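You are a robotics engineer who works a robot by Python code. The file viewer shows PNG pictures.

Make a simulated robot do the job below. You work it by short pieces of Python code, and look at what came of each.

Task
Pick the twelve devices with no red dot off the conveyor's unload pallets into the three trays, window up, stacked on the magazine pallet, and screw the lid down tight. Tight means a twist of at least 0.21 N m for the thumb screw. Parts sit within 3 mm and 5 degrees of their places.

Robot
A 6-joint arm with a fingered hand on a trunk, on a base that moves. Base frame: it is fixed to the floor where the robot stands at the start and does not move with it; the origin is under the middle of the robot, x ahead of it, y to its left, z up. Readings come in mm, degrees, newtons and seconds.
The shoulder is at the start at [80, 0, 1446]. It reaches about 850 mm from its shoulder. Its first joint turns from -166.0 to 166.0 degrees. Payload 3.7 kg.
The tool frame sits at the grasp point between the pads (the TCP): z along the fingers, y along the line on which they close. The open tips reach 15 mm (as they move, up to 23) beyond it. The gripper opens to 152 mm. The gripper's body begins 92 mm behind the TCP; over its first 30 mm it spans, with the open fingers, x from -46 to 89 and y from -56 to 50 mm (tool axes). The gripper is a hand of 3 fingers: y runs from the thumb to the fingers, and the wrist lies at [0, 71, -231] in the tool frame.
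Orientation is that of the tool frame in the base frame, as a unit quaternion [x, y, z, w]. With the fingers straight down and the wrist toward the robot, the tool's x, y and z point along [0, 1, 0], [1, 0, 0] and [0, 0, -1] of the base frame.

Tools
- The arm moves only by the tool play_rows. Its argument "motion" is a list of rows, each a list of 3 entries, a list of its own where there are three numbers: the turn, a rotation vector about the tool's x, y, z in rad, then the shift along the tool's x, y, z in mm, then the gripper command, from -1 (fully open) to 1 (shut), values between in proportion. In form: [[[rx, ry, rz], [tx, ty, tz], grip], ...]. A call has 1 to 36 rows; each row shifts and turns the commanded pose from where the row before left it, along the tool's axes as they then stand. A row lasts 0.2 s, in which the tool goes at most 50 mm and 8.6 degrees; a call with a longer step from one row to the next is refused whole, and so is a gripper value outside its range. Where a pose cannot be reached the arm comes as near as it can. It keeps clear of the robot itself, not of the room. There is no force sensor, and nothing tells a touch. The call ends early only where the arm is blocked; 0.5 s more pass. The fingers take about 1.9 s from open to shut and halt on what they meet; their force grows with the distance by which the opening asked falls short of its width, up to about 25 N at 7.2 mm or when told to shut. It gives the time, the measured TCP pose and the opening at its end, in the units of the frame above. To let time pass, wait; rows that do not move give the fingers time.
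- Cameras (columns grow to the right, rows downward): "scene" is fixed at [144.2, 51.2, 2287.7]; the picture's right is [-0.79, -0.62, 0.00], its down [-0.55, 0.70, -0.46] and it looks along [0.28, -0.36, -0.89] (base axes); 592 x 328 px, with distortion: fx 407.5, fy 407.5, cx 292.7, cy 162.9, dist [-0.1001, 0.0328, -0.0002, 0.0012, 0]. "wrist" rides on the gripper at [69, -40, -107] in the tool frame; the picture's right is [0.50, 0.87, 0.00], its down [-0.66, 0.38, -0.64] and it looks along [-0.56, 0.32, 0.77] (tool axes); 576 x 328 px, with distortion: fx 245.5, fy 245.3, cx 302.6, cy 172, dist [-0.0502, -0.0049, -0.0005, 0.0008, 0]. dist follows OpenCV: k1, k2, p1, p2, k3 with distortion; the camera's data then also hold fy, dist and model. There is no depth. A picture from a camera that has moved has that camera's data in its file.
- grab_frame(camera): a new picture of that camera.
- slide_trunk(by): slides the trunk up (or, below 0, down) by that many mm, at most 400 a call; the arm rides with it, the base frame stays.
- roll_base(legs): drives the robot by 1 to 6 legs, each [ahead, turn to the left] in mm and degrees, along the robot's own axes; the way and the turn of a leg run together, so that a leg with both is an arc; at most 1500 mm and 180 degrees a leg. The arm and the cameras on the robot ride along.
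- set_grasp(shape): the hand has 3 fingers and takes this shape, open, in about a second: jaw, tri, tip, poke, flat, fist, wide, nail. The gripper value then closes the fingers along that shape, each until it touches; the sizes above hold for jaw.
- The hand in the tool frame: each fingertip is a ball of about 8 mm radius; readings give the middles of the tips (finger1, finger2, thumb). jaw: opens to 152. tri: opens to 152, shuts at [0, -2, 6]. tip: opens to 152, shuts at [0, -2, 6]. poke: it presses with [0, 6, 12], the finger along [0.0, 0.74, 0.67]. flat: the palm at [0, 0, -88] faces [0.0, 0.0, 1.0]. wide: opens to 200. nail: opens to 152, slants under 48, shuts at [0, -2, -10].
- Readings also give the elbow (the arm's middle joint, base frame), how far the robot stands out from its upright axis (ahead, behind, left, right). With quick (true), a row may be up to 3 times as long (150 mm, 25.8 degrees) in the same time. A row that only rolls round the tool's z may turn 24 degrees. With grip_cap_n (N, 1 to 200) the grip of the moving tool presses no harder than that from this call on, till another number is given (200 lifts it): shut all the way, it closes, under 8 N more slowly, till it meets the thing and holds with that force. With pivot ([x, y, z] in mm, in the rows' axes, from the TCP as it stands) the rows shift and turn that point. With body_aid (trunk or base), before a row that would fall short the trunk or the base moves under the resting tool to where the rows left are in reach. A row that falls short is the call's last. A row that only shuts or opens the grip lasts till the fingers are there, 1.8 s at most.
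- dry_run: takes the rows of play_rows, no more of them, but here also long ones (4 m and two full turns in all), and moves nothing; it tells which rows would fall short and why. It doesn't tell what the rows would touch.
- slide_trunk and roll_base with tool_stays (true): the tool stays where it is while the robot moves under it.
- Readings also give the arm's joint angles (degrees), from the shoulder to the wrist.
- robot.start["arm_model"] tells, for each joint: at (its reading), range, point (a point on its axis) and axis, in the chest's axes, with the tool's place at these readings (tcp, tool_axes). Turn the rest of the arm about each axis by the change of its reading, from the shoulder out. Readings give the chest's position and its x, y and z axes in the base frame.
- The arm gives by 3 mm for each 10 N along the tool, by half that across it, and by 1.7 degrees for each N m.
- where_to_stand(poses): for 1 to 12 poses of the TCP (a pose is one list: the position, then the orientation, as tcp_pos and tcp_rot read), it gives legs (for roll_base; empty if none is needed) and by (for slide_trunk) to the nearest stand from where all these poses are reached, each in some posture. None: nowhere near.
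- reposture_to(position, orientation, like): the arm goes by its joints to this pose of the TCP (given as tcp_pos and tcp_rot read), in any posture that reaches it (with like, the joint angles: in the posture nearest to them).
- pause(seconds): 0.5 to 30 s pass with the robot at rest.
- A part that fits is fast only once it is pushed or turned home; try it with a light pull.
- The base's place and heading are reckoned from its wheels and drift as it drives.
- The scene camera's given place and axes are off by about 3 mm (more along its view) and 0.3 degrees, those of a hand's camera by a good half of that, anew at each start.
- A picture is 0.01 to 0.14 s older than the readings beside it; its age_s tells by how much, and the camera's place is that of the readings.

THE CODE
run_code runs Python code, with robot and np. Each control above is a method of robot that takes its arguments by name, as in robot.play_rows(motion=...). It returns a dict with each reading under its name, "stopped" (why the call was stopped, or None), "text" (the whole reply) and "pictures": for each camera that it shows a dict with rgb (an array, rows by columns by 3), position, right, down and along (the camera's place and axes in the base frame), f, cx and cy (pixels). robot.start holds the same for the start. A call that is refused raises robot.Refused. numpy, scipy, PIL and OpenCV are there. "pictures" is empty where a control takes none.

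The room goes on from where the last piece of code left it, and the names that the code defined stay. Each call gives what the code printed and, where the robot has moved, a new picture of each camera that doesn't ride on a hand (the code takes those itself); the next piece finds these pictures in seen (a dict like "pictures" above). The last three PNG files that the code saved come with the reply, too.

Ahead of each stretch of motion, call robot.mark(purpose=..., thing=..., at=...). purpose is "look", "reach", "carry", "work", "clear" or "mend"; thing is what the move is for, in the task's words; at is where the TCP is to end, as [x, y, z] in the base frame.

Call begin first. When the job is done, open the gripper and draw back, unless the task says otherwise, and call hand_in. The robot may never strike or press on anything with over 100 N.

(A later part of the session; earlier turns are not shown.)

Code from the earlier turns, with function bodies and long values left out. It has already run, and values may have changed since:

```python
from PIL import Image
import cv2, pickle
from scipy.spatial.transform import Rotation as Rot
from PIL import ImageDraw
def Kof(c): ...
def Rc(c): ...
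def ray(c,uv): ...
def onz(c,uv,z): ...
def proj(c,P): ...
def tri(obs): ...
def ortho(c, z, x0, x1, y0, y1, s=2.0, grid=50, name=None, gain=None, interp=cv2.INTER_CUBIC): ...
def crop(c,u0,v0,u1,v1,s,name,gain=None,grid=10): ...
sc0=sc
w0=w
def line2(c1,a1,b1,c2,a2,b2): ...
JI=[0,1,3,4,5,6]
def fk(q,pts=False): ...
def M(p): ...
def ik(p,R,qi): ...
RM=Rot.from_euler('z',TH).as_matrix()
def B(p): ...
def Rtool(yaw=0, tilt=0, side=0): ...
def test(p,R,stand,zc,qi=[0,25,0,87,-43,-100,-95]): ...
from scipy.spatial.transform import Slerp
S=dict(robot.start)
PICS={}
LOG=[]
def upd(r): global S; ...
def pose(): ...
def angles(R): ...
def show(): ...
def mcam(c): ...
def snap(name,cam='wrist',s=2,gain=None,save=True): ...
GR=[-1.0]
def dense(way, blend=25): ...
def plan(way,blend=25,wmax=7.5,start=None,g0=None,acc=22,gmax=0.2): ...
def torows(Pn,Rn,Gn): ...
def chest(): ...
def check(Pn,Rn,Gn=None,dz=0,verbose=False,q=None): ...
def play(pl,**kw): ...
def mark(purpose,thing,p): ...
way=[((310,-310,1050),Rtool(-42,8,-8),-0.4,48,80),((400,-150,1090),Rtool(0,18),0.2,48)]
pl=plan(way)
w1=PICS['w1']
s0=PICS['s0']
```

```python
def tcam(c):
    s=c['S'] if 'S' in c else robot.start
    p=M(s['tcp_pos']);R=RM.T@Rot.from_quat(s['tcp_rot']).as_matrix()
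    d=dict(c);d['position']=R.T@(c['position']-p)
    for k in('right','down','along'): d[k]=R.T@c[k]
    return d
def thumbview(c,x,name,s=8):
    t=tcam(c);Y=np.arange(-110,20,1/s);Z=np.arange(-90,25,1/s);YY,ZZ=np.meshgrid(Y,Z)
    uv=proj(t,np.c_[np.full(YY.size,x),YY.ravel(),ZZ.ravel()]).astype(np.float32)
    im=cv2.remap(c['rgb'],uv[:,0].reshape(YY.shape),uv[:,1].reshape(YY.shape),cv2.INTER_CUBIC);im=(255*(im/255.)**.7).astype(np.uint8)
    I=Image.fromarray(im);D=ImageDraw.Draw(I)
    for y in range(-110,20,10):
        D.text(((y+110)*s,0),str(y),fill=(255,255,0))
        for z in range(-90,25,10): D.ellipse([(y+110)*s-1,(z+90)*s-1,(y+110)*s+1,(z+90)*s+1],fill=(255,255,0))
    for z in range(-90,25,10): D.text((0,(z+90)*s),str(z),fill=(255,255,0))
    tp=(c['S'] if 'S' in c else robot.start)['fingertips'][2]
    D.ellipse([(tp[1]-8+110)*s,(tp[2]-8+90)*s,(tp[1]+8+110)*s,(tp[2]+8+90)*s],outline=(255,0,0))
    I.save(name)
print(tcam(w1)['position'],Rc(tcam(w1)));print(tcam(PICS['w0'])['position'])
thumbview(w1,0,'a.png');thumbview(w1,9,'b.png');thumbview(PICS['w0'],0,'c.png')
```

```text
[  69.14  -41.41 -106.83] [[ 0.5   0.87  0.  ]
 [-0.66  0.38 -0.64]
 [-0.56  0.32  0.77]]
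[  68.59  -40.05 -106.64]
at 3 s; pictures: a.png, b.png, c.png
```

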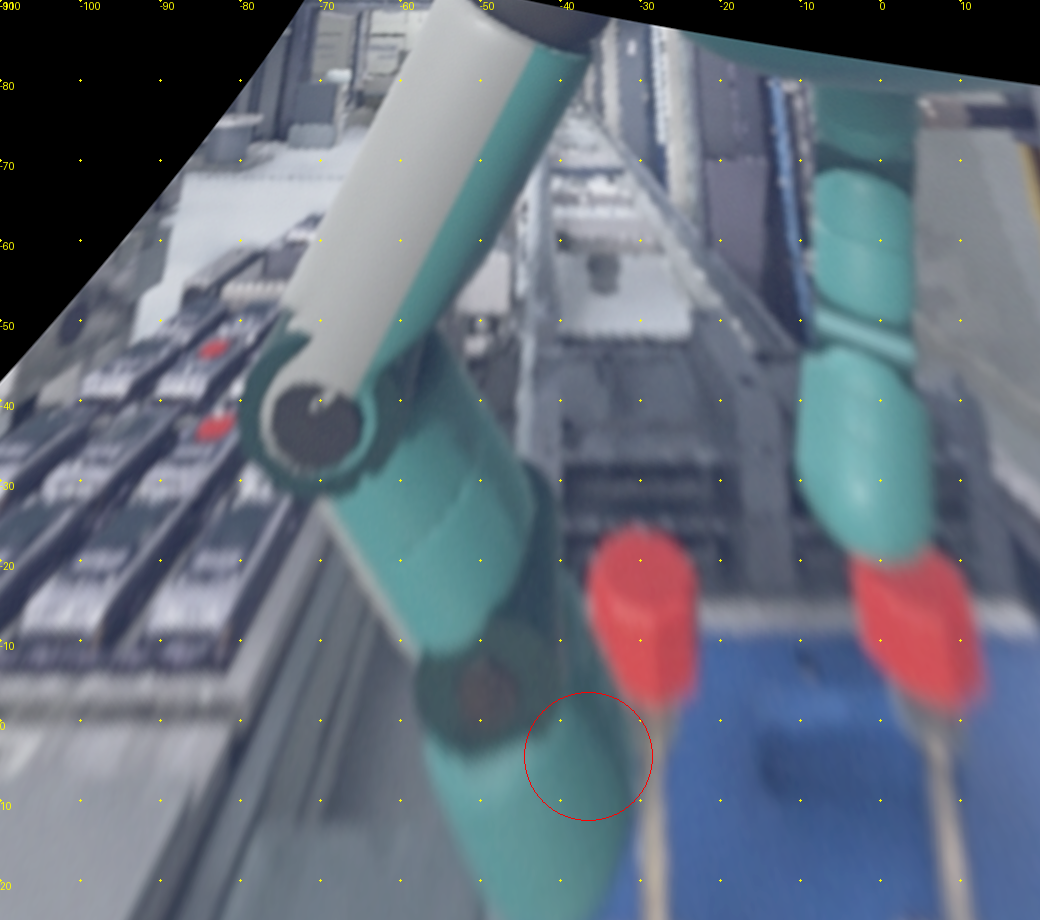

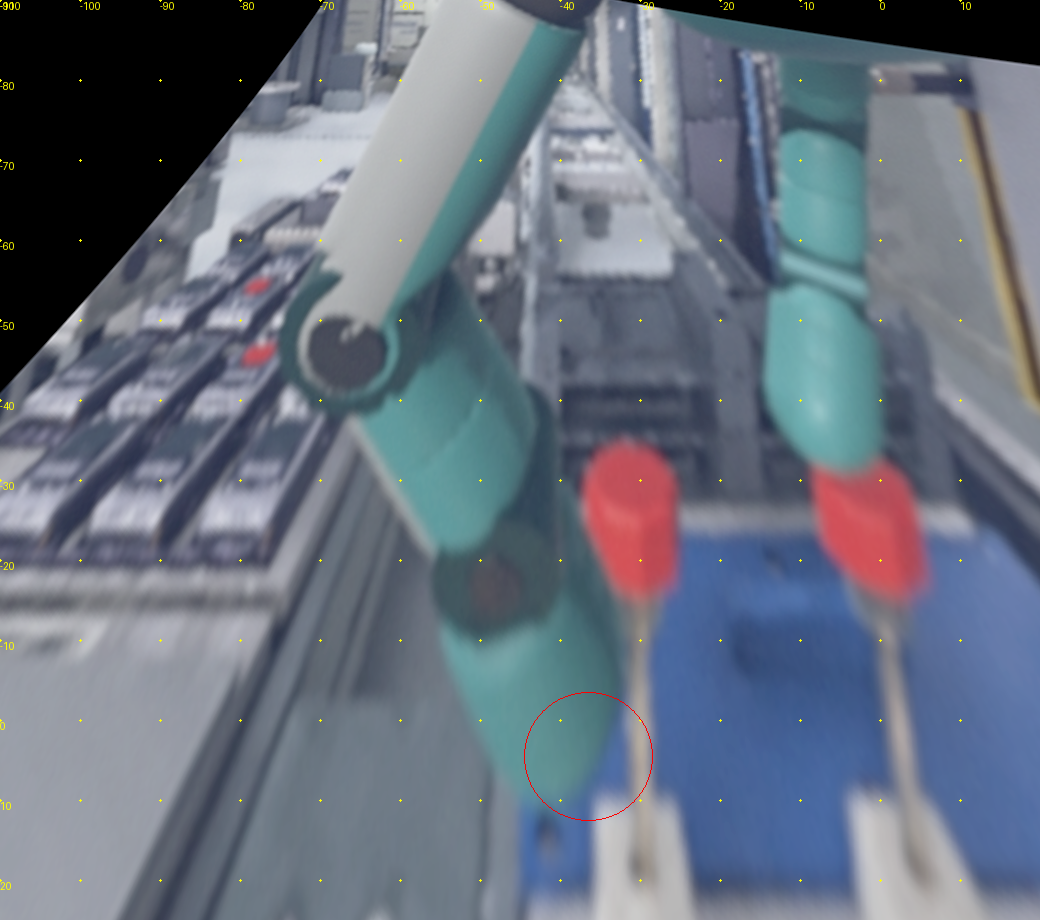

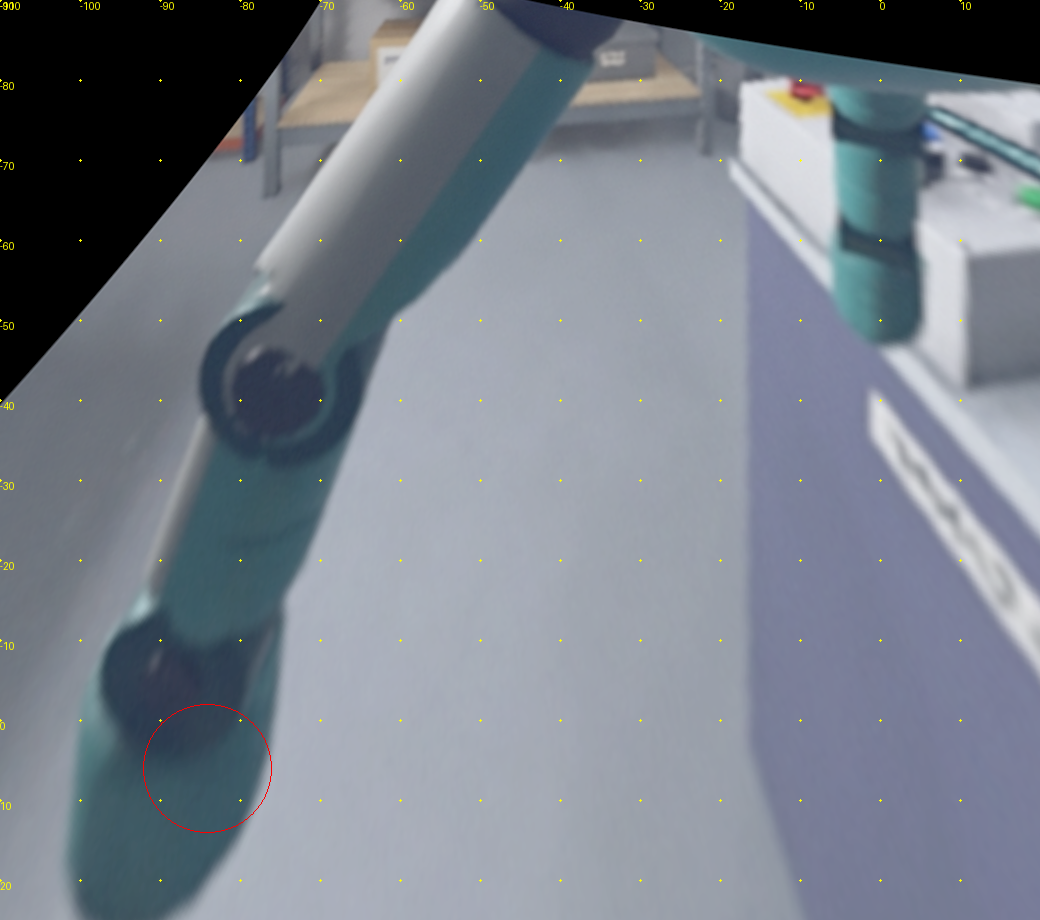

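```python
print(S['stands out'],S['robot x, y, heading'])
h0=S['robot x, y, heading'][2]+9.2
R1=54;R2=74
legs=[[R1*np.radians(90+h0),-(90+h0)],[390-R1*np.cos(np.radians(h0))-R2,0],[R2*np.pi/2,90]]
print(legs)
mark('reach','trays (stand in front of the magazine pallet)',(509,-602,1089))
r=upd(robot.roll_base(legs=[[float(a),float(b)] for a,b in legs]));print(r['text']);show()
c=snap('w2',s=3);c=snap('s2','scene',save=False)
```

```text
[428.0, 268.0, 304.0, 304.0] [0.8, -0.5, 0.3]
[[np.float64(93.77654070965534), -99.5], [np.float64(262.7405775169895), 0], [116.23892818282235, 90]]
time_s: 13.1
tcp_pos: [423.6, -647.2, 1089.0]
tcp_rot: [0.135, 0.978, -0.02, 0.156]
finger_gap: 60.4
shape: jaw
fingertips: [[32.5, 18.9, 6.4], [-33.6, 18.7, 6.2], [0.3, -38.5, 6.8]]
joint angles: [29.3, 8.6, 0.0, 136.4, -33.7, -110.2, -125.3]
elbow: [228.4, -457.8, 1114.7]
trunk travel left (down, up): [-806.0, 34.0]
robot x, y, heading: [80.9, -400.5, -6.4]
stands out: [428.0, 268.0, 304.0, 304.0]
chest position: [79.8, -399.1, 1446.4]
chest axes: [[0.9937, -0.1119, 0.0004], [0.1119, 0.9937, 0.0001], [-0.0004, -0.0001, 1.0]]
t 13.1 p [ 521.63 -571.15 1089.  ] yaw/tilt/side [-6.83 18.   -1.95] gap 60.4 q [29.3, 8.6, 0.0, 136.4, -33.7, -110.2, -125.3] chest [ 142.58 -381.21 1446.4 ] stop None
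  tips [[32.5, 18.9, 6.4], [-33.6, 18.7, 6.2], [0.3, -38.5, 6.8]]
at 13 s; pictures: scene, w2.png
```

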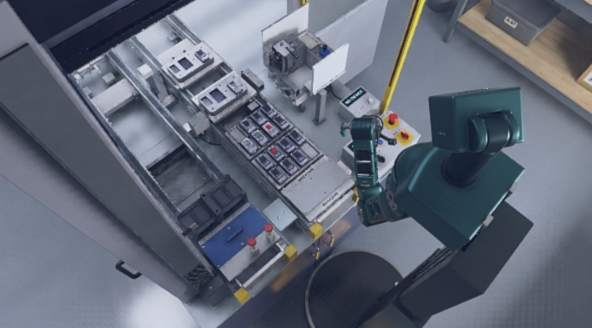

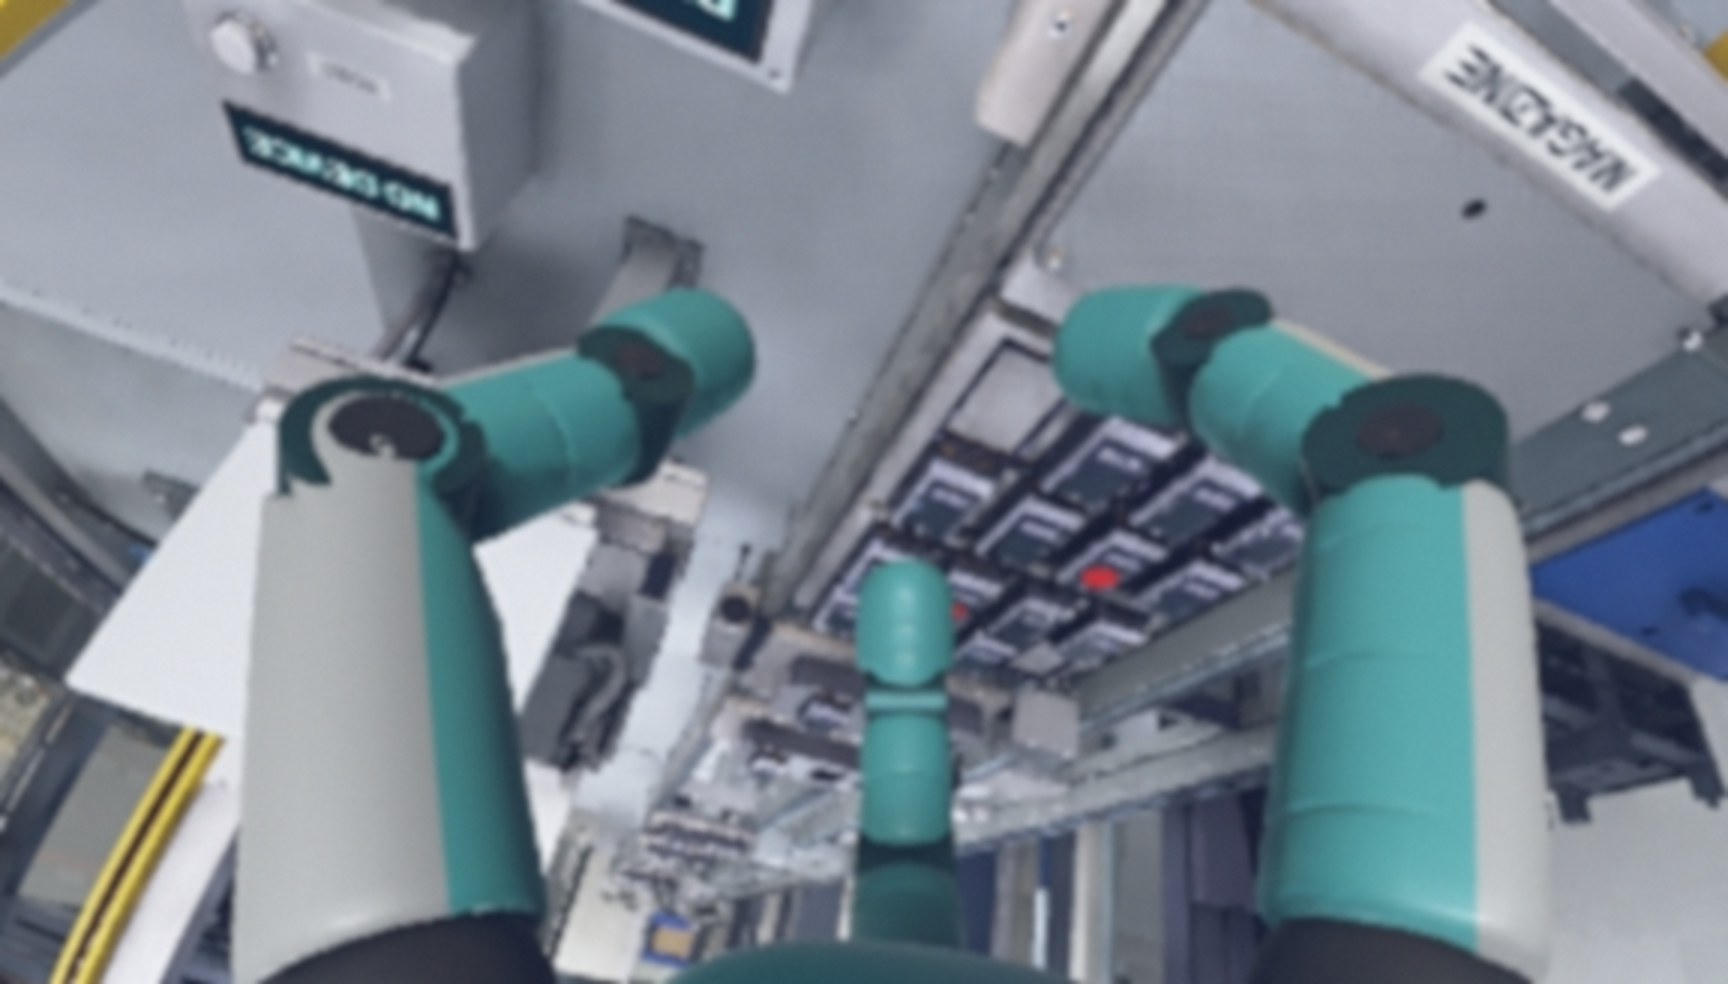

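```python
def t2(p,R,zc,qi=None,back=0):
    c,A=chest();c=np.array([c[0]-back,c[1],zc])
    q,e=ik(A.T@(np.array(p,float)-c),A.T@R,qi or [0,30,0,90,-10,-90,-150])
    _,_,P,_=fk(q,True)
    return '%s e%.0f elb %s'%(np.round(q[JI]).astype(int),e,np.round(A@P[2]+c).astype(int))
for zc in (1446,1396,1346,1296,1246,1196):
    print('--',zc)
    for nm,p,R in [('tray60',(731,-76,975),Rtool(60)),('mag60',(524,-408,945),Rtool(60)),('mag60hi',(524,-408,1030),Rtool(60)),('magR60hi',(524,-500,1030),Rtool(60)),('magL60hi',(524,-316,1030),Rtool(60)),('magR0hi',(524,-500,1030),Rtool(0)),('row2',(725,-496,940),Rtool(60)),('row3',(815,-496,940),Rtool(60)),('row4',(887,-496,940),Rtool(60,4)),('row4L',(887,-386,940),Rtool(60,4))]:
        print(nm,t2(p,R,zc))
```

```text
-- 1446
tray60 [-34  61  13 -41 -63 -97] e1 elb [ 474 -188 1310]
mag60 [   2   -8  122  -20  -79 -151] e0 elb [ 209 -377 1103]
mag60hi [   2   -1  135  -20  -98 -158] e0 elb [ 250 -377 1104]
magR60hi [  22    1  132   -7  -94 -172] e2 elb [ 262 -391 1105]
magL60hi [ -19    2  132  -31 -104 -144] e0 elb [ 264 -360 1106]
magR0hi [  13    9  123  -44 -115 -125] e0 elb [ 307 -392 1114]
row2 [  13   27   74  -14  -63 -159] e0 elb [ 405 -412 1157]
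row3 [  12   52   25  -21  -41 -148] e0 elb [ 510 -422 1264]
row4 [  11   57   13  -30  -25 -135] e38 elb [ 525 -422 1290]
row4L [   1   57   13  -39  -31 -120] e34 elb [ 528 -365 1290]
-- 1396
tray60 [ -34   54   40  -37  -78 -110] e0 elb [ 459 -199 1223]
mag60 [   2   -5  130  -19  -90 -155] e0 elb [ 229 -377 1053]
mag60hi [   2    6  141  -21 -110 -163] e0 elb [ 291 -376 1060]
magR60hi [  22    7  138   -8 -106 -172] e8 elb [ 297 -403 1062]
magL60hi [ -19    8  138  -34 -114 -151] e0 elb [ 300 -346 1063]
magR0hi [  12   10  130  -47 -115 -131] e26 elb [ 314 -392 1066]
row2 [  13   28   82  -13  -73 -161] e0 elb [ 411 -413 1112]
row3 [  12   47   46  -16  -56 -154] e0 elb [ 494 -420 1190]
row4 [  11   62   13  -25  -32 -141] e22 elb [ 537 -423 1266]
row4L [   0   62   13  -34  -37 -127] e18 elb [ 540 -364 1266]
-- 1346
tray60 [ -34   54   50  -36  -87 -117] e0 elb [ 460 -198 1175]
mag60 [   2    1  137  -20 -101 -159] e0 elb [ 261 -376 1005]
mag60hi [   1   10  147  -23 -115 -166] e20 elb [ 315 -374 1016]
magR60hi [  23   14  143   -6 -115 -172] e18 elb [ 329 -417 1022]
magL60hi [ -21   10  144  -37 -115 -156] e28 elb [ 310 -339 1016]
magR0hi [  10   12  135  -53 -115 -138] e51 elb [ 328 -391 1020]
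row2 [  13   31   89  -12  -82 -163] e0 elb [ 424 -415 1071]
row3 [  12   47   56  -15  -67 -158] e0 elb [ 494 -420 1141]
row4 [  11   67   13  -21  -39 -146] e9 elb [ 547 -424 1244]
row4L [   0   67   13  -30  -44 -132] e6 elb [ 550 -363 1244]
-- 1296
tray60 [ -34   57   56  -36  -93 -122] e0 elb [ 466 -194 1138]
mag60 [   2    8  143  -21 -114 -164] e0 elb [ 306 -376  963]
mag60hi [  -4   14  147  -31 -115 -170] e54 elb [ 340 -364  974]
magR60hi [  24   16  147   -5 -115 -172] e47 elb [ 341 -423  978]
magL60hi [ -25   14  147  -46 -115 -161] e56 elb [ 325 -322  973]
magR0hi [   6   17  138  -63 -115 -147] e72 elb [ 358 -384  981]
row2 [  13   35   94  -12  -90 -165] e0 elb [ 441 -418 1035]
row3 [  12   50   63  -14  -75 -160] e0 elb [ 502 -421 1102]
row4 [  11   72   13  -19  -45 -149] e0 elb [ 554 -424 1222]
row4L [   0   65   28  -25  -57 -140] e0 elb [ 547 -362 1185]
-- 1246
tray60 [ -34   60   59  -37  -99 -126] e0 elb [ 474 -188 1108]
mag60 [   0   11  147  -25 -115 -167] e30 elb [ 322 -372  918]
mag60hi [ -10   19  147  -42 -115 -172] e84 elb [ 366 -346  936]
magR60hi [  25   20  147   -4 -115 -172] e80 elb [ 364 -434  939]
magL60hi [ -33   22  147  -62 -115 -171] e79 elb [ 352 -283  943]
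magR0hi [   0   27  138  -79 -115 -160] e86 elb [ 407 -367  957]
row2 [  13   39   97  -12  -98 -167] e0 elb [ 462 -422 1005]
row3 [  12   53   67  -13  -82 -162] e0 elb [ 513 -423 1069]
row4 [  11   68   33  -16  -60 -155] e0 elb [ 549 -423 1151]
row4L [   0   66   38  -22  -66 -145] e0 elb [ 548 -362 1137]
-- 1196
tray60 [ -34   65   59  -37 -103 -129] e0 elb [ 482 -182 1085]
mag60 [  -6   16  147  -35 -115 -172] e63 elb [ 349 -358  878]
mag60hi [ -14   25  147  -51 -115 -172] e114 elb [ 392 -327  902]
magR60hi [  27   26  147   -1 -115 -172] e112 elb [ 386 -449  904]
magL60hi [ -37   28  147  -71 -115 -172] e99 elb [ 371 -254  912]
magR0hi [  -4   38  138  -91 -115 -172] e89 elb [ 458 -349  948]
row2 [  13   45   99  -13 -105 -168] e0 elb [ 484 -427  980]
row3 [  12   58   69  -13  -89 -163] e0 elb [ 526 -425 1043]
row4 [  11   71   38  -15  -67 -157] e0 elb [ 553 -424 1117]
row4L [   0   69   42  -21  -73 -147] e0 elb [ 553 -362 1105]
at 13 s; pictures: none, as the robot has not moved
```

```python
for nm,a,b in [('bar far',(203.2,194.8),(269,207.5)),('bar near',(216.5,210.3),(277,194))]:
    print(nm,tri([(s0,a),(w1,b)]))
pl=plan([((535,-470,1030),Rtool(55),0.2,45)]);e,Q=check(*pl)
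assert e<1
mark('reach','top tray (passing over the magazine pallet)',(535,-470,1030))
play(pl);show()
c=snap('w3',s=3)
```

```text
bar far (array([756.51, -66.03, 963.1 ]), [array([-1. ,  2.2]), array([-4.1,  0.3])])
bar near (array([681.92, -71.81, 963.71]), [array([-0.1,  0.2]), array([-0.5,  0. ])])
rows 11 ik err 0.0 qmin [  14.    2.    0.  132.  -34. -110. -163.] qmax [  29.    8.    0.  137.  -15.  -96. -125.] elbow zmin [ 267. -386. 1106.]
t 15.7 p [ 535.45 -470.75 1029.6 ] yaw/tilt/side [55.1  -0.1  -0.06] gap 60.4 q [14.6, 1.9, 0.0, 131.6, -14.7, -95.6, -163.5] chest [ 143.06 -380.42 1445.9 ] stop None
  tips [[32.5, 18.9, 6.4], [-33.6, 18.7, 6.2], [0.3, -38.5, 6.8]]
at 16 s; pictures: scene, w3.png
```

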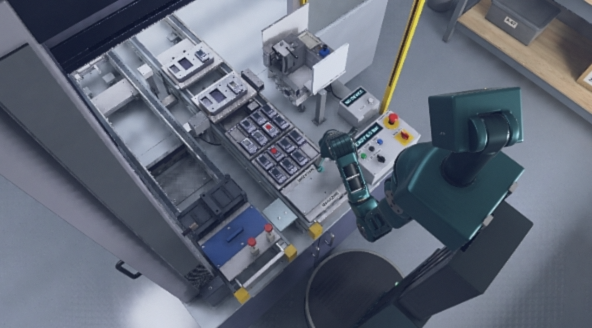

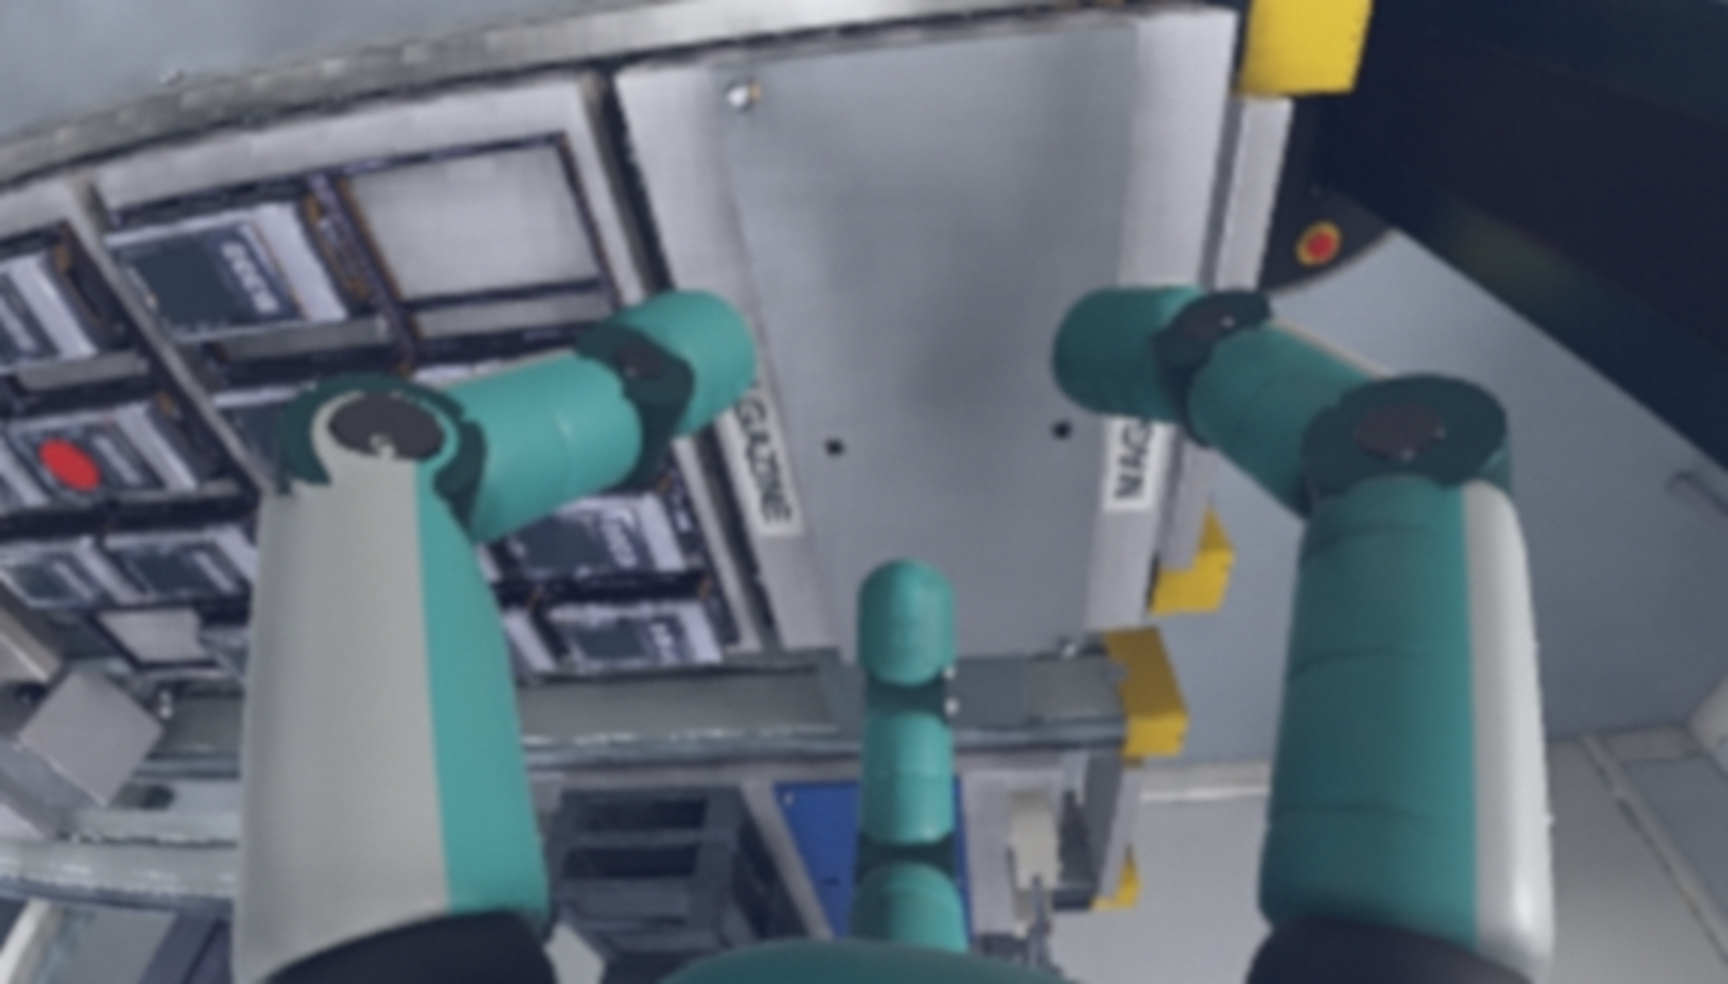

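```python
pl=plan([((640,-370,1035),Rtool(60),0.2,45)]);e,Q=check(*pl);assert e<1
mark('reach','top tray',(722,-150,1060))
play(pl);show();c=snap('w4',s=3)
pl=plan([((722,-150,1060),Rtool(60),0.2,45)]);e,Q=check(*pl);assert e<1
play(pl);show();c=snap('w5',s=3,gain=0.6)
```

```text
rows 5 ik err 0.0 qmin [  -4.    2.    0.  112.  -23.  -96. -163.] qmax [  15.   17.    0.  132.  -15.  -94. -152.] elbow zmin [ 268. -386. 1106.]
t 17.2 p [ 639.16 -369.87 1034.8 ] yaw/tilt/side [59.87 -0.22  0.12] gap 60.4 q [-4.1, 16.8, 0.0, 112.0, -22.8, -94.8, -152.0] chest [ 143.15 -380.31 1445.9 ] stop None
  tips [[32.5, 18.9, 6.4], [-33.6, 18.7, 6.2], [0.3, -38.5, 6.8]]
rows 8 ik err 0.0 qmin [ -28.   17.    0.   71.  -34.  -96. -152.] qmax [  -4.   42.    0.  112.  -23.  -91. -127.] elbow zmin [ 354. -361. 1129.]
t 19.1 p [ 723.74 -150.32 1059.1 ] yaw/tilt/side [59.87  0.32 -0.06] gap 60.4 q [-28.2, 42.6, 0.0, 70.8, -34.5, -90.9, -126.5] chest [ 143.03 -380.22 1445.9 ] stop None
  tips [[32.5, 18.9, 6.4], [-33.6, 18.7, 6.2], [0.3, -38.5, 6.8]]
at 19 s; pictures: scene, w4.png, w5.png
```

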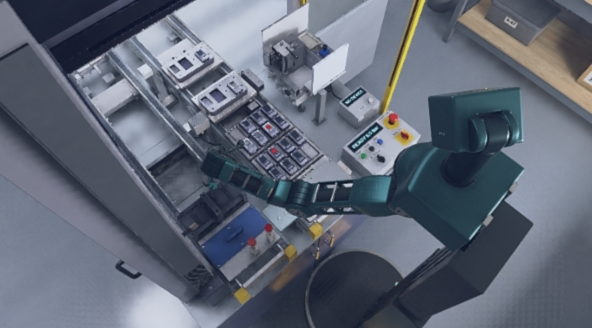

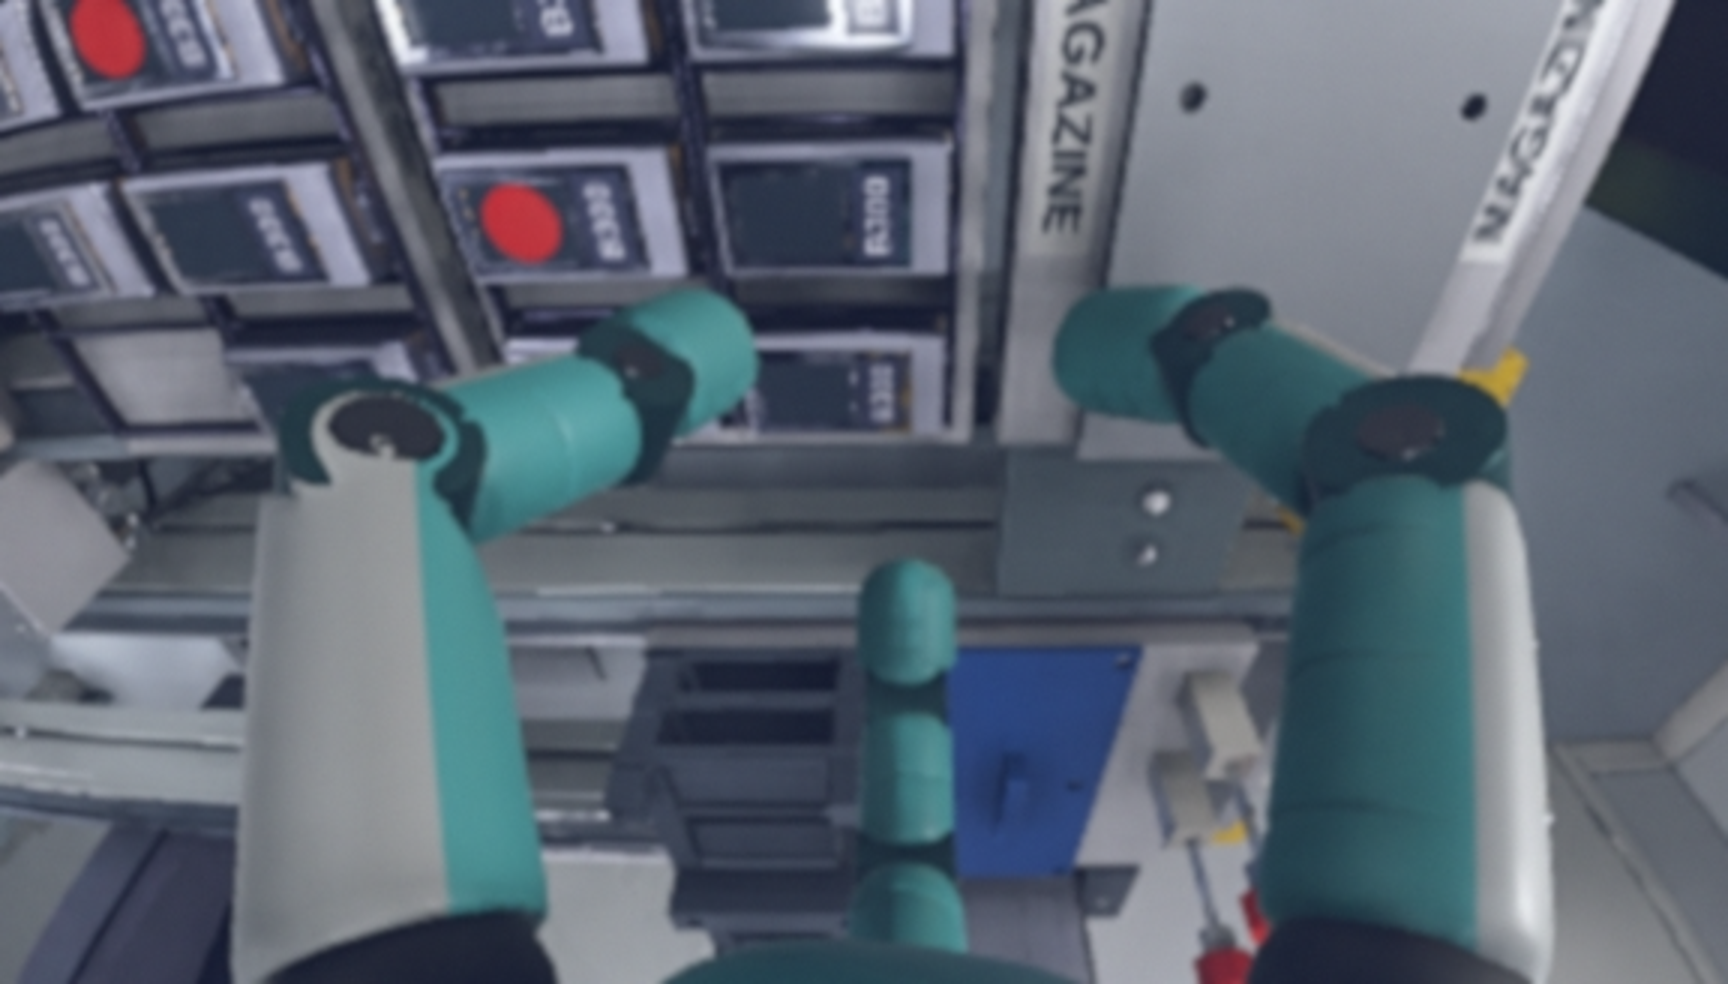

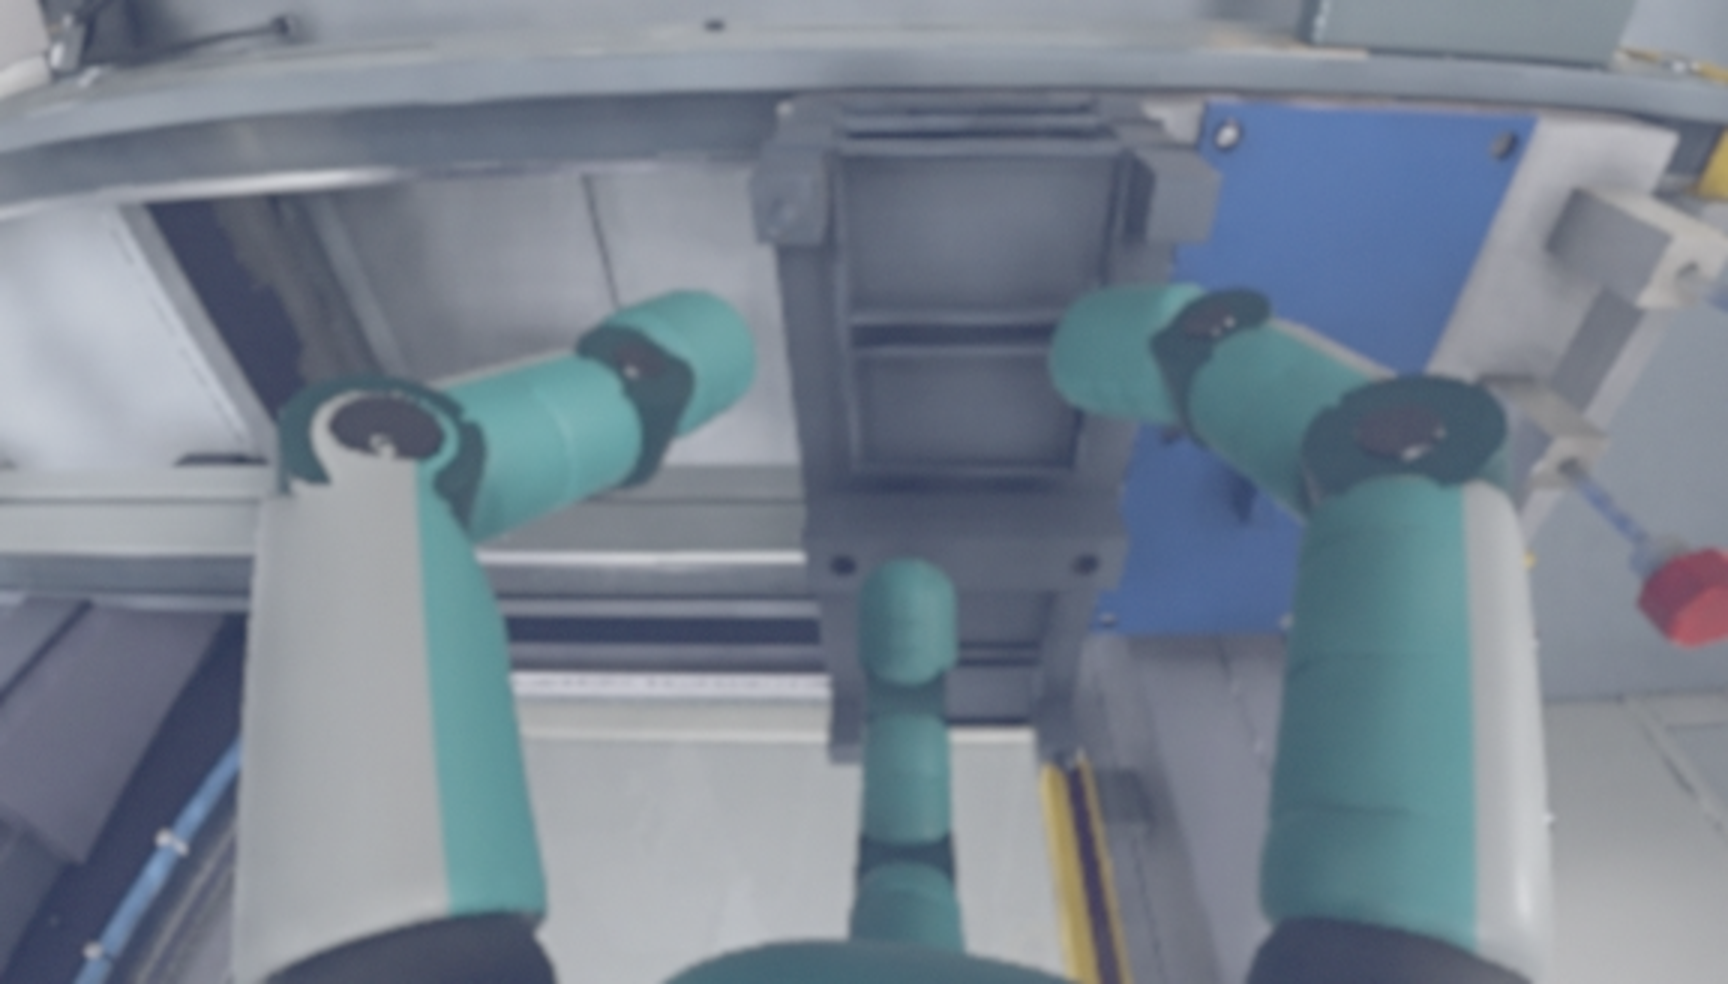

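```python
w2,w3,w4,w5=[PICS[k] for k in('w2','w3','w4','w5')]
def cropx(c,u0,v0,u1,v1,s,name,lo=2,hi=98,grid=10,rng=None):
    d=dict(c);im=c['rgb'].astype(float);sub=im[v0:v1,u0:u1].mean(2)
    a,b=rng if rng else np.percentile(sub,[lo,hi])
    d['rgb']=np.clip((im-a)/(b-a)*255,0,255).astype(np.uint8);return crop(d,u0,v0,u1,v1,s,name,grid=grid)
cropx(w5,235,20,425,265,6,'a.png',rng=(10,110))
cropx(w4,190,200,400,328,7,'b.png',rng=(10,130))
cropx(w3,165,245,385,328,7,'c.png',rng=(10,130))
```

```text
at 19 s; pictures: a.png, b.png, c.png
```

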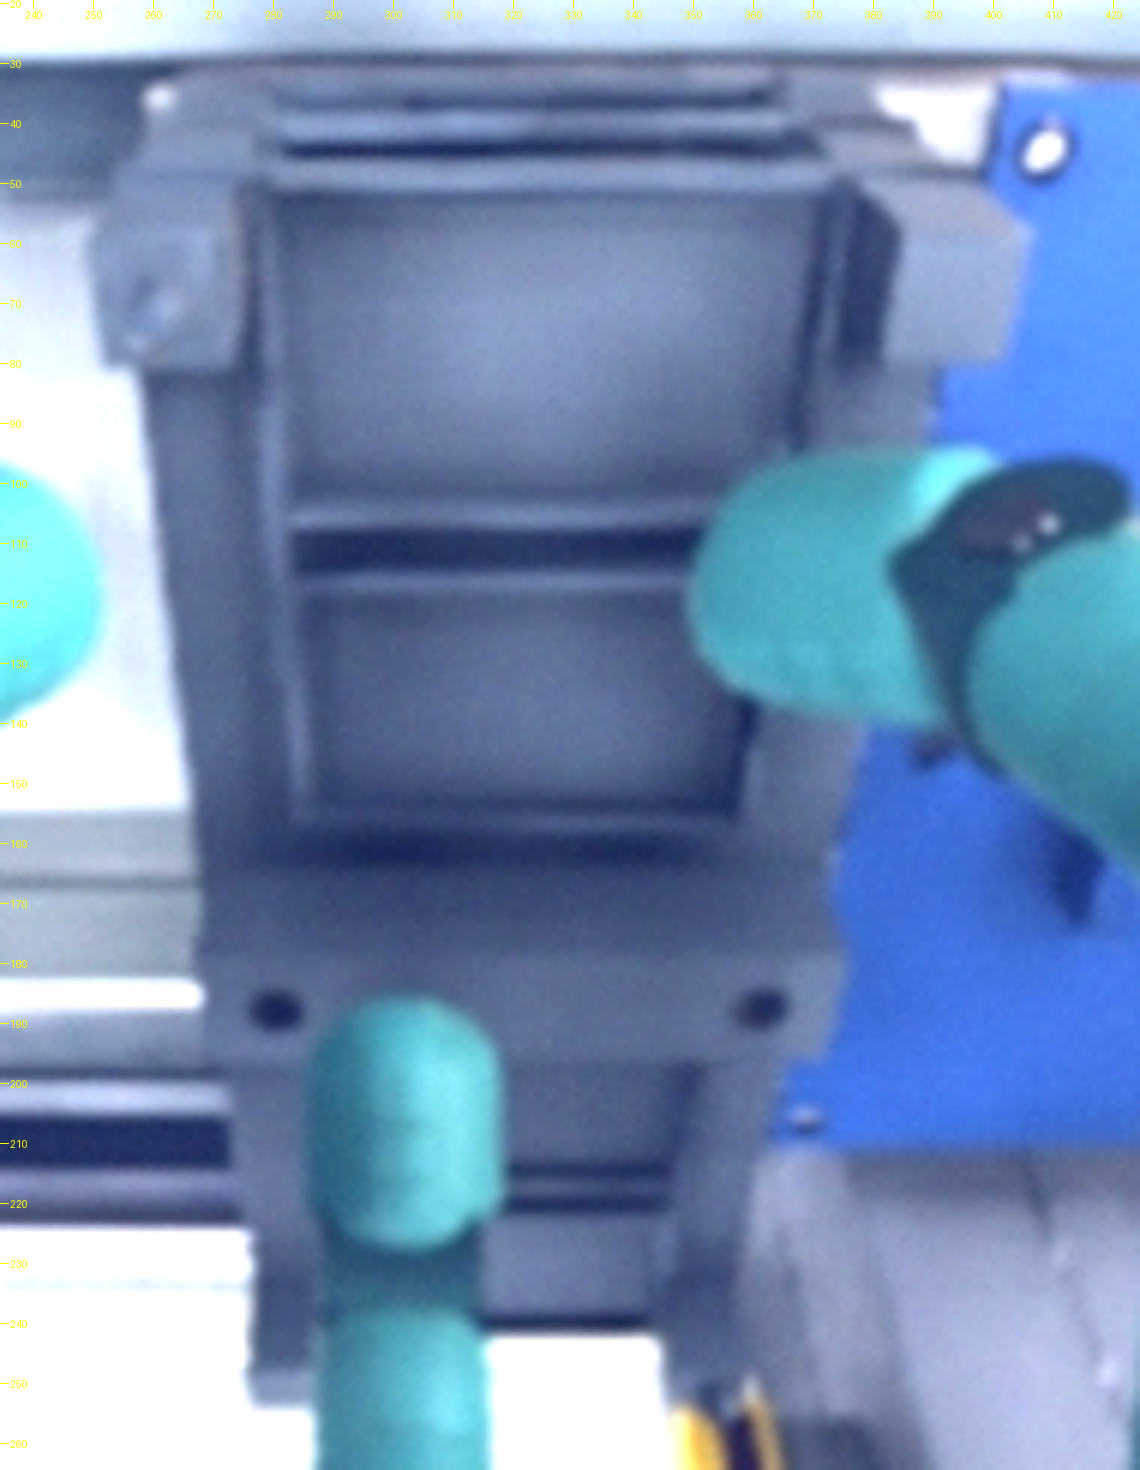

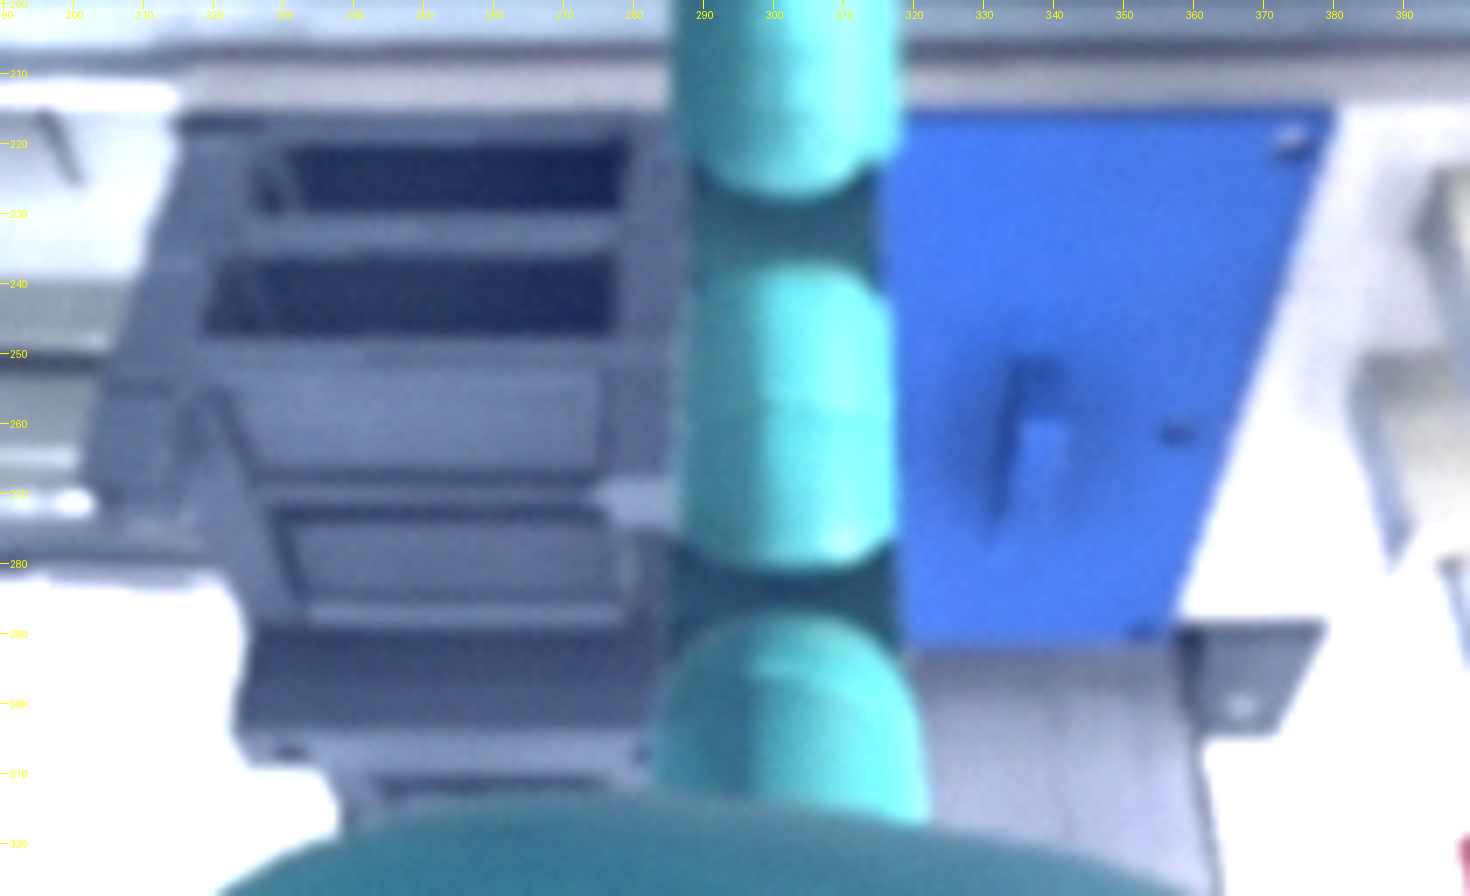

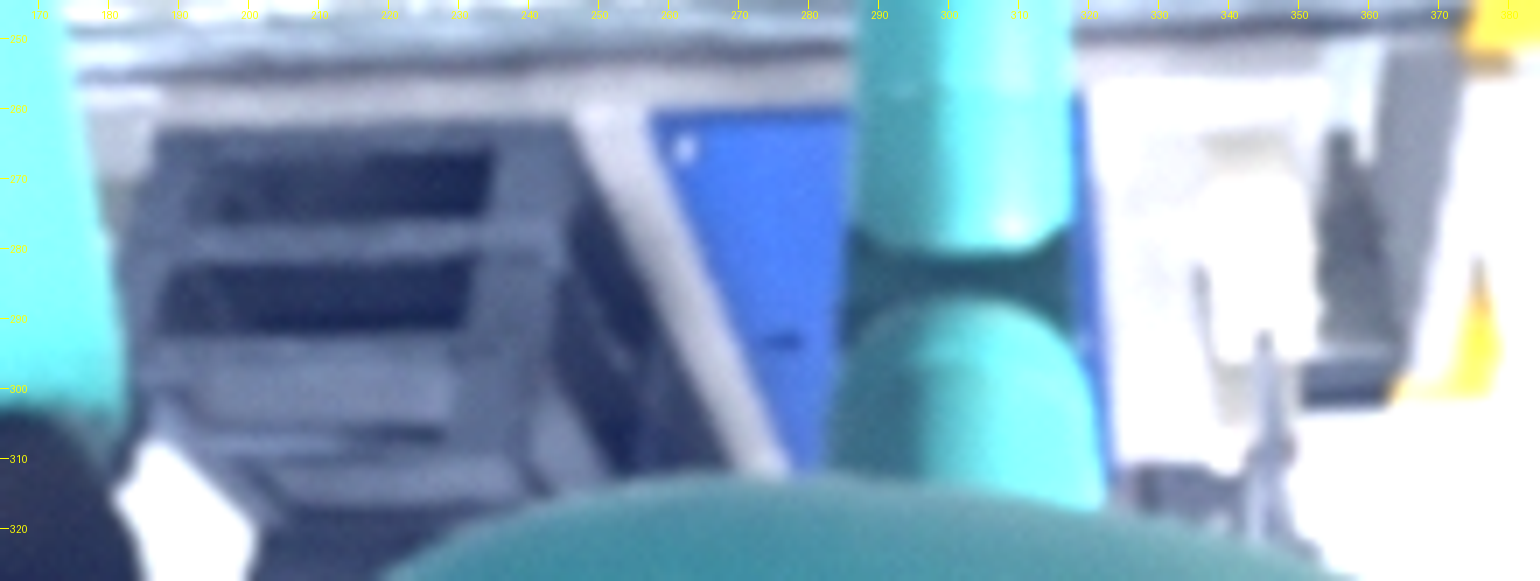

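```python
def blob(c,uv,r=5,kind='dark'):
    im=c['rgb'].astype(float);u,v=uv
    g={'dark':-im.mean(2),'light':im.mean(2),'red':im[...,0]-im[...,1]}[kind]
    for it in range(4):
        U,V=np.meshgrid(np.arange(int(u-r-2),int(u+r+4)),np.arange(int(v-r-2),int(v+r+4)))
        ok=(U>=0)&(V>=0)&(U<im.shape[1])&(V<im.shape[0]);U=U[ok];V=V[ok]
        d=np.hypot(U-u,V-v);x=g[V,U];bg=np.median(x[(d>r-.5)&(d<r+1.5)]);pk=x[d<r].max()
        wt=np.clip((x-bg)/(pk-bg)-.3,0,.45)*(d<r)
        u,v=(U*wt).sum()/wt.sum(),(V*wt).sum()/wt.sum()
    return (u,v)
OBS={}
def ob(pt,pic,uv,kind=None,r=5,sig=None):
    if kind: 
        n=blob(PICS[pic],uv,r,kind)
        if np.hypot(n[0]-uv[0],n[1]-uv[1])>2.5: print('moved',pt,pic,uv,n)
        uv=n
    OBS.setdefault(pt,{})[pic]=(np.array(uv,float),sig or (0.3 if kind else 0.8))
ob('mHf','w3',(278.3,148.8),'dark');ob('mHf','w4',(397.3,32.3),'dark',7);ob('mHf','w1',(53.5,26),'dark');ob('mHf','s0',(310.5,177.8),'dark',2.5)
ob('mHn','w3',(354,143),'dark');ob('mHn','w4',(491,35.3),'dark',7);ob('mHn','w2',(491,69.3),'dark',6);ob('mHn','s0',(324.7,191.8),'dark',2.5)
ob('red1','w4',(173.5,74),'red',19);ob('red1','w2',(366.3,192.6),'red',9);ob('red1','w1',(93.5,127),'red',10);ob('red1','s0',(273.3,150.3),'red',5);ob('red1','w0',(554,303),'red',8)
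ob('red2','w4',(35.5,12.5),'red',20,0.6);ob('red2','w3',(23.3,154.6),'red',15);ob('red2','w1',(73.5,143),'red',9);ob('red2','s0',(268.4,126.6),'red',5);ob('red2','w0',(538,323),'red',7)
ob('t1Hf','w5',(280.3,188),'dark',6);ob('t1Hf','w4',(230.7,307));ob('t1Hf','s0',(203.2,194.8),'dark',2.5);ob('t1Hf','w1',(269,207.5))
ob('t1Hn','w5',(361.5,187.7),'dark',6);ob('t1Hn','w4',(281.3,307));ob('t1Hn','s0',(216.5,210.3),'dark',2.5)
ob('lHn','w4',(357.5,261.5));ob('lHn','s0',(241.8,243),'light',2.5)
ob('lHf','w5',(389.5,144.5),sig=1.2);ob('lHf','w3',(276,293.3));ob('lHf','s0',(228.1,227.5),'light',2.5);ob('lHf','w2',(549.5,210));ob('lHf','w1',(290,159.5))
ob('lFR','w5',(408.5,44.5));ob('lFR','w3',(262.5,265.5));ob('lFR','w2',(567,169));ob('lFR','s0',(251.2,206.8))
ob('lNR','w5',(501,48));ob('lNR','w4',(374,219.5));ob('lNR','w1',(245,98))
ob('lFL','w5',(368.7,206));ob('lFL','s0',(202.5,246.3),'light',2.5)
ob('sa','w4',(385,166.5),sig=1.2);ob('sa','w2',(531.5,136.5),sig=1.2);ob('sa','w1',(190,57),sig=1.2);ob('sa','s0',(284.8,212.3))
ob('sb','w4',(382,184),sig=1.2);ob('sb','w2',(544,144.5),sig=1.2);ob('sb','w1',(213,68.5),sig=1.2);ob('sb','s0',(279,217.2))
for k in ('w1','w2','w3','w4','w5'):
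    t=tcam(PICS[k]);print(k,t['position'],Rot.from_matrix(Rc(t)).as_rotvec(degrees=True))
t=tcam(PICS['w0']);print(t['position'],Rot.from_matrix(Rc(t)).as_rotvec(degrees=True))
for p,o in OBS.items():
    oo=[(PICS[k],v[0]) for k,v in o.items() if k in('w2','w3','w4','w5')]
    if len(oo)>1: print(p,tri(oo))
```

```text
w1 [  69.14  -41.41 -106.83] [ 36.25  20.99 -57.51]
w2 [  67.6   -39.89 -106.6 ] [ 36.25  20.91 -57.52]
w3 [  69.09  -40.91 -107.3 ] [ 36.34  20.8  -57.59]
w4 [  68.06  -39.37 -108.37] [ 36.12  20.92 -57.48]
w5 [  69.11  -39.53 -108.32] [ 36.15  20.83 -57.62]
[  68.59  -40.05 -106.64] [ 36.37  20.65 -57.48]
mHf (array([ 565.85, -412.36,  932.28]), [array([0.1, 0.1]), array([-0.1, -0.1])])
mHn (array([ 488.69, -411.7 ,  931.37]), [array([1. , 0.2]), array([-0.3,  1. ]), array([-1.7,  0.1])])
red1 (array([ 745.04, -382.93,  939.2 ]), [array([1.2, 1.2]), array([-0.7,  0. ])])
red2 (array([ 841.74, -438.02,  939.98]), [array([0.4, 0.2]), array([-0.3, -0. ])])
t1Hf (array([ 744.91,  -72.02, 1001.32]), [array([-0.4, -0.2]), array([0.3, 0.1])])
t1Hn (array([ 670.29,  -72.91, 1001.53]), [array([-1. , -0.6]), array([0.6, 0.4])])
lHf (array([621.44, -69.13, 925.76]), [array([0.3, 0.8]), array([ 0.8, -0. ]), array([-1.5,  0. ])])
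lFR (array([ 598.29, -162.06,  909.7 ]), [array([19.3, 14.9]), array([19.7, -4.8]), array([-39.7,  12. ])])
lNR (array([ 539.8 , -179.25,  926.4 ]), [array([-0.6, -0.3]), array([0.4, 0.3])])
sa (array([ 535.34, -255.57,  904.84]), [array([0.4, 0.9]), array([-0.9, -0.5])])
sb (array([ 534.46, -228.65,  907.36]), [array([0.2, 0.4]), array([-0.4, -0.2])])
at 19 s; pictures: none, as the robot has not moved
```

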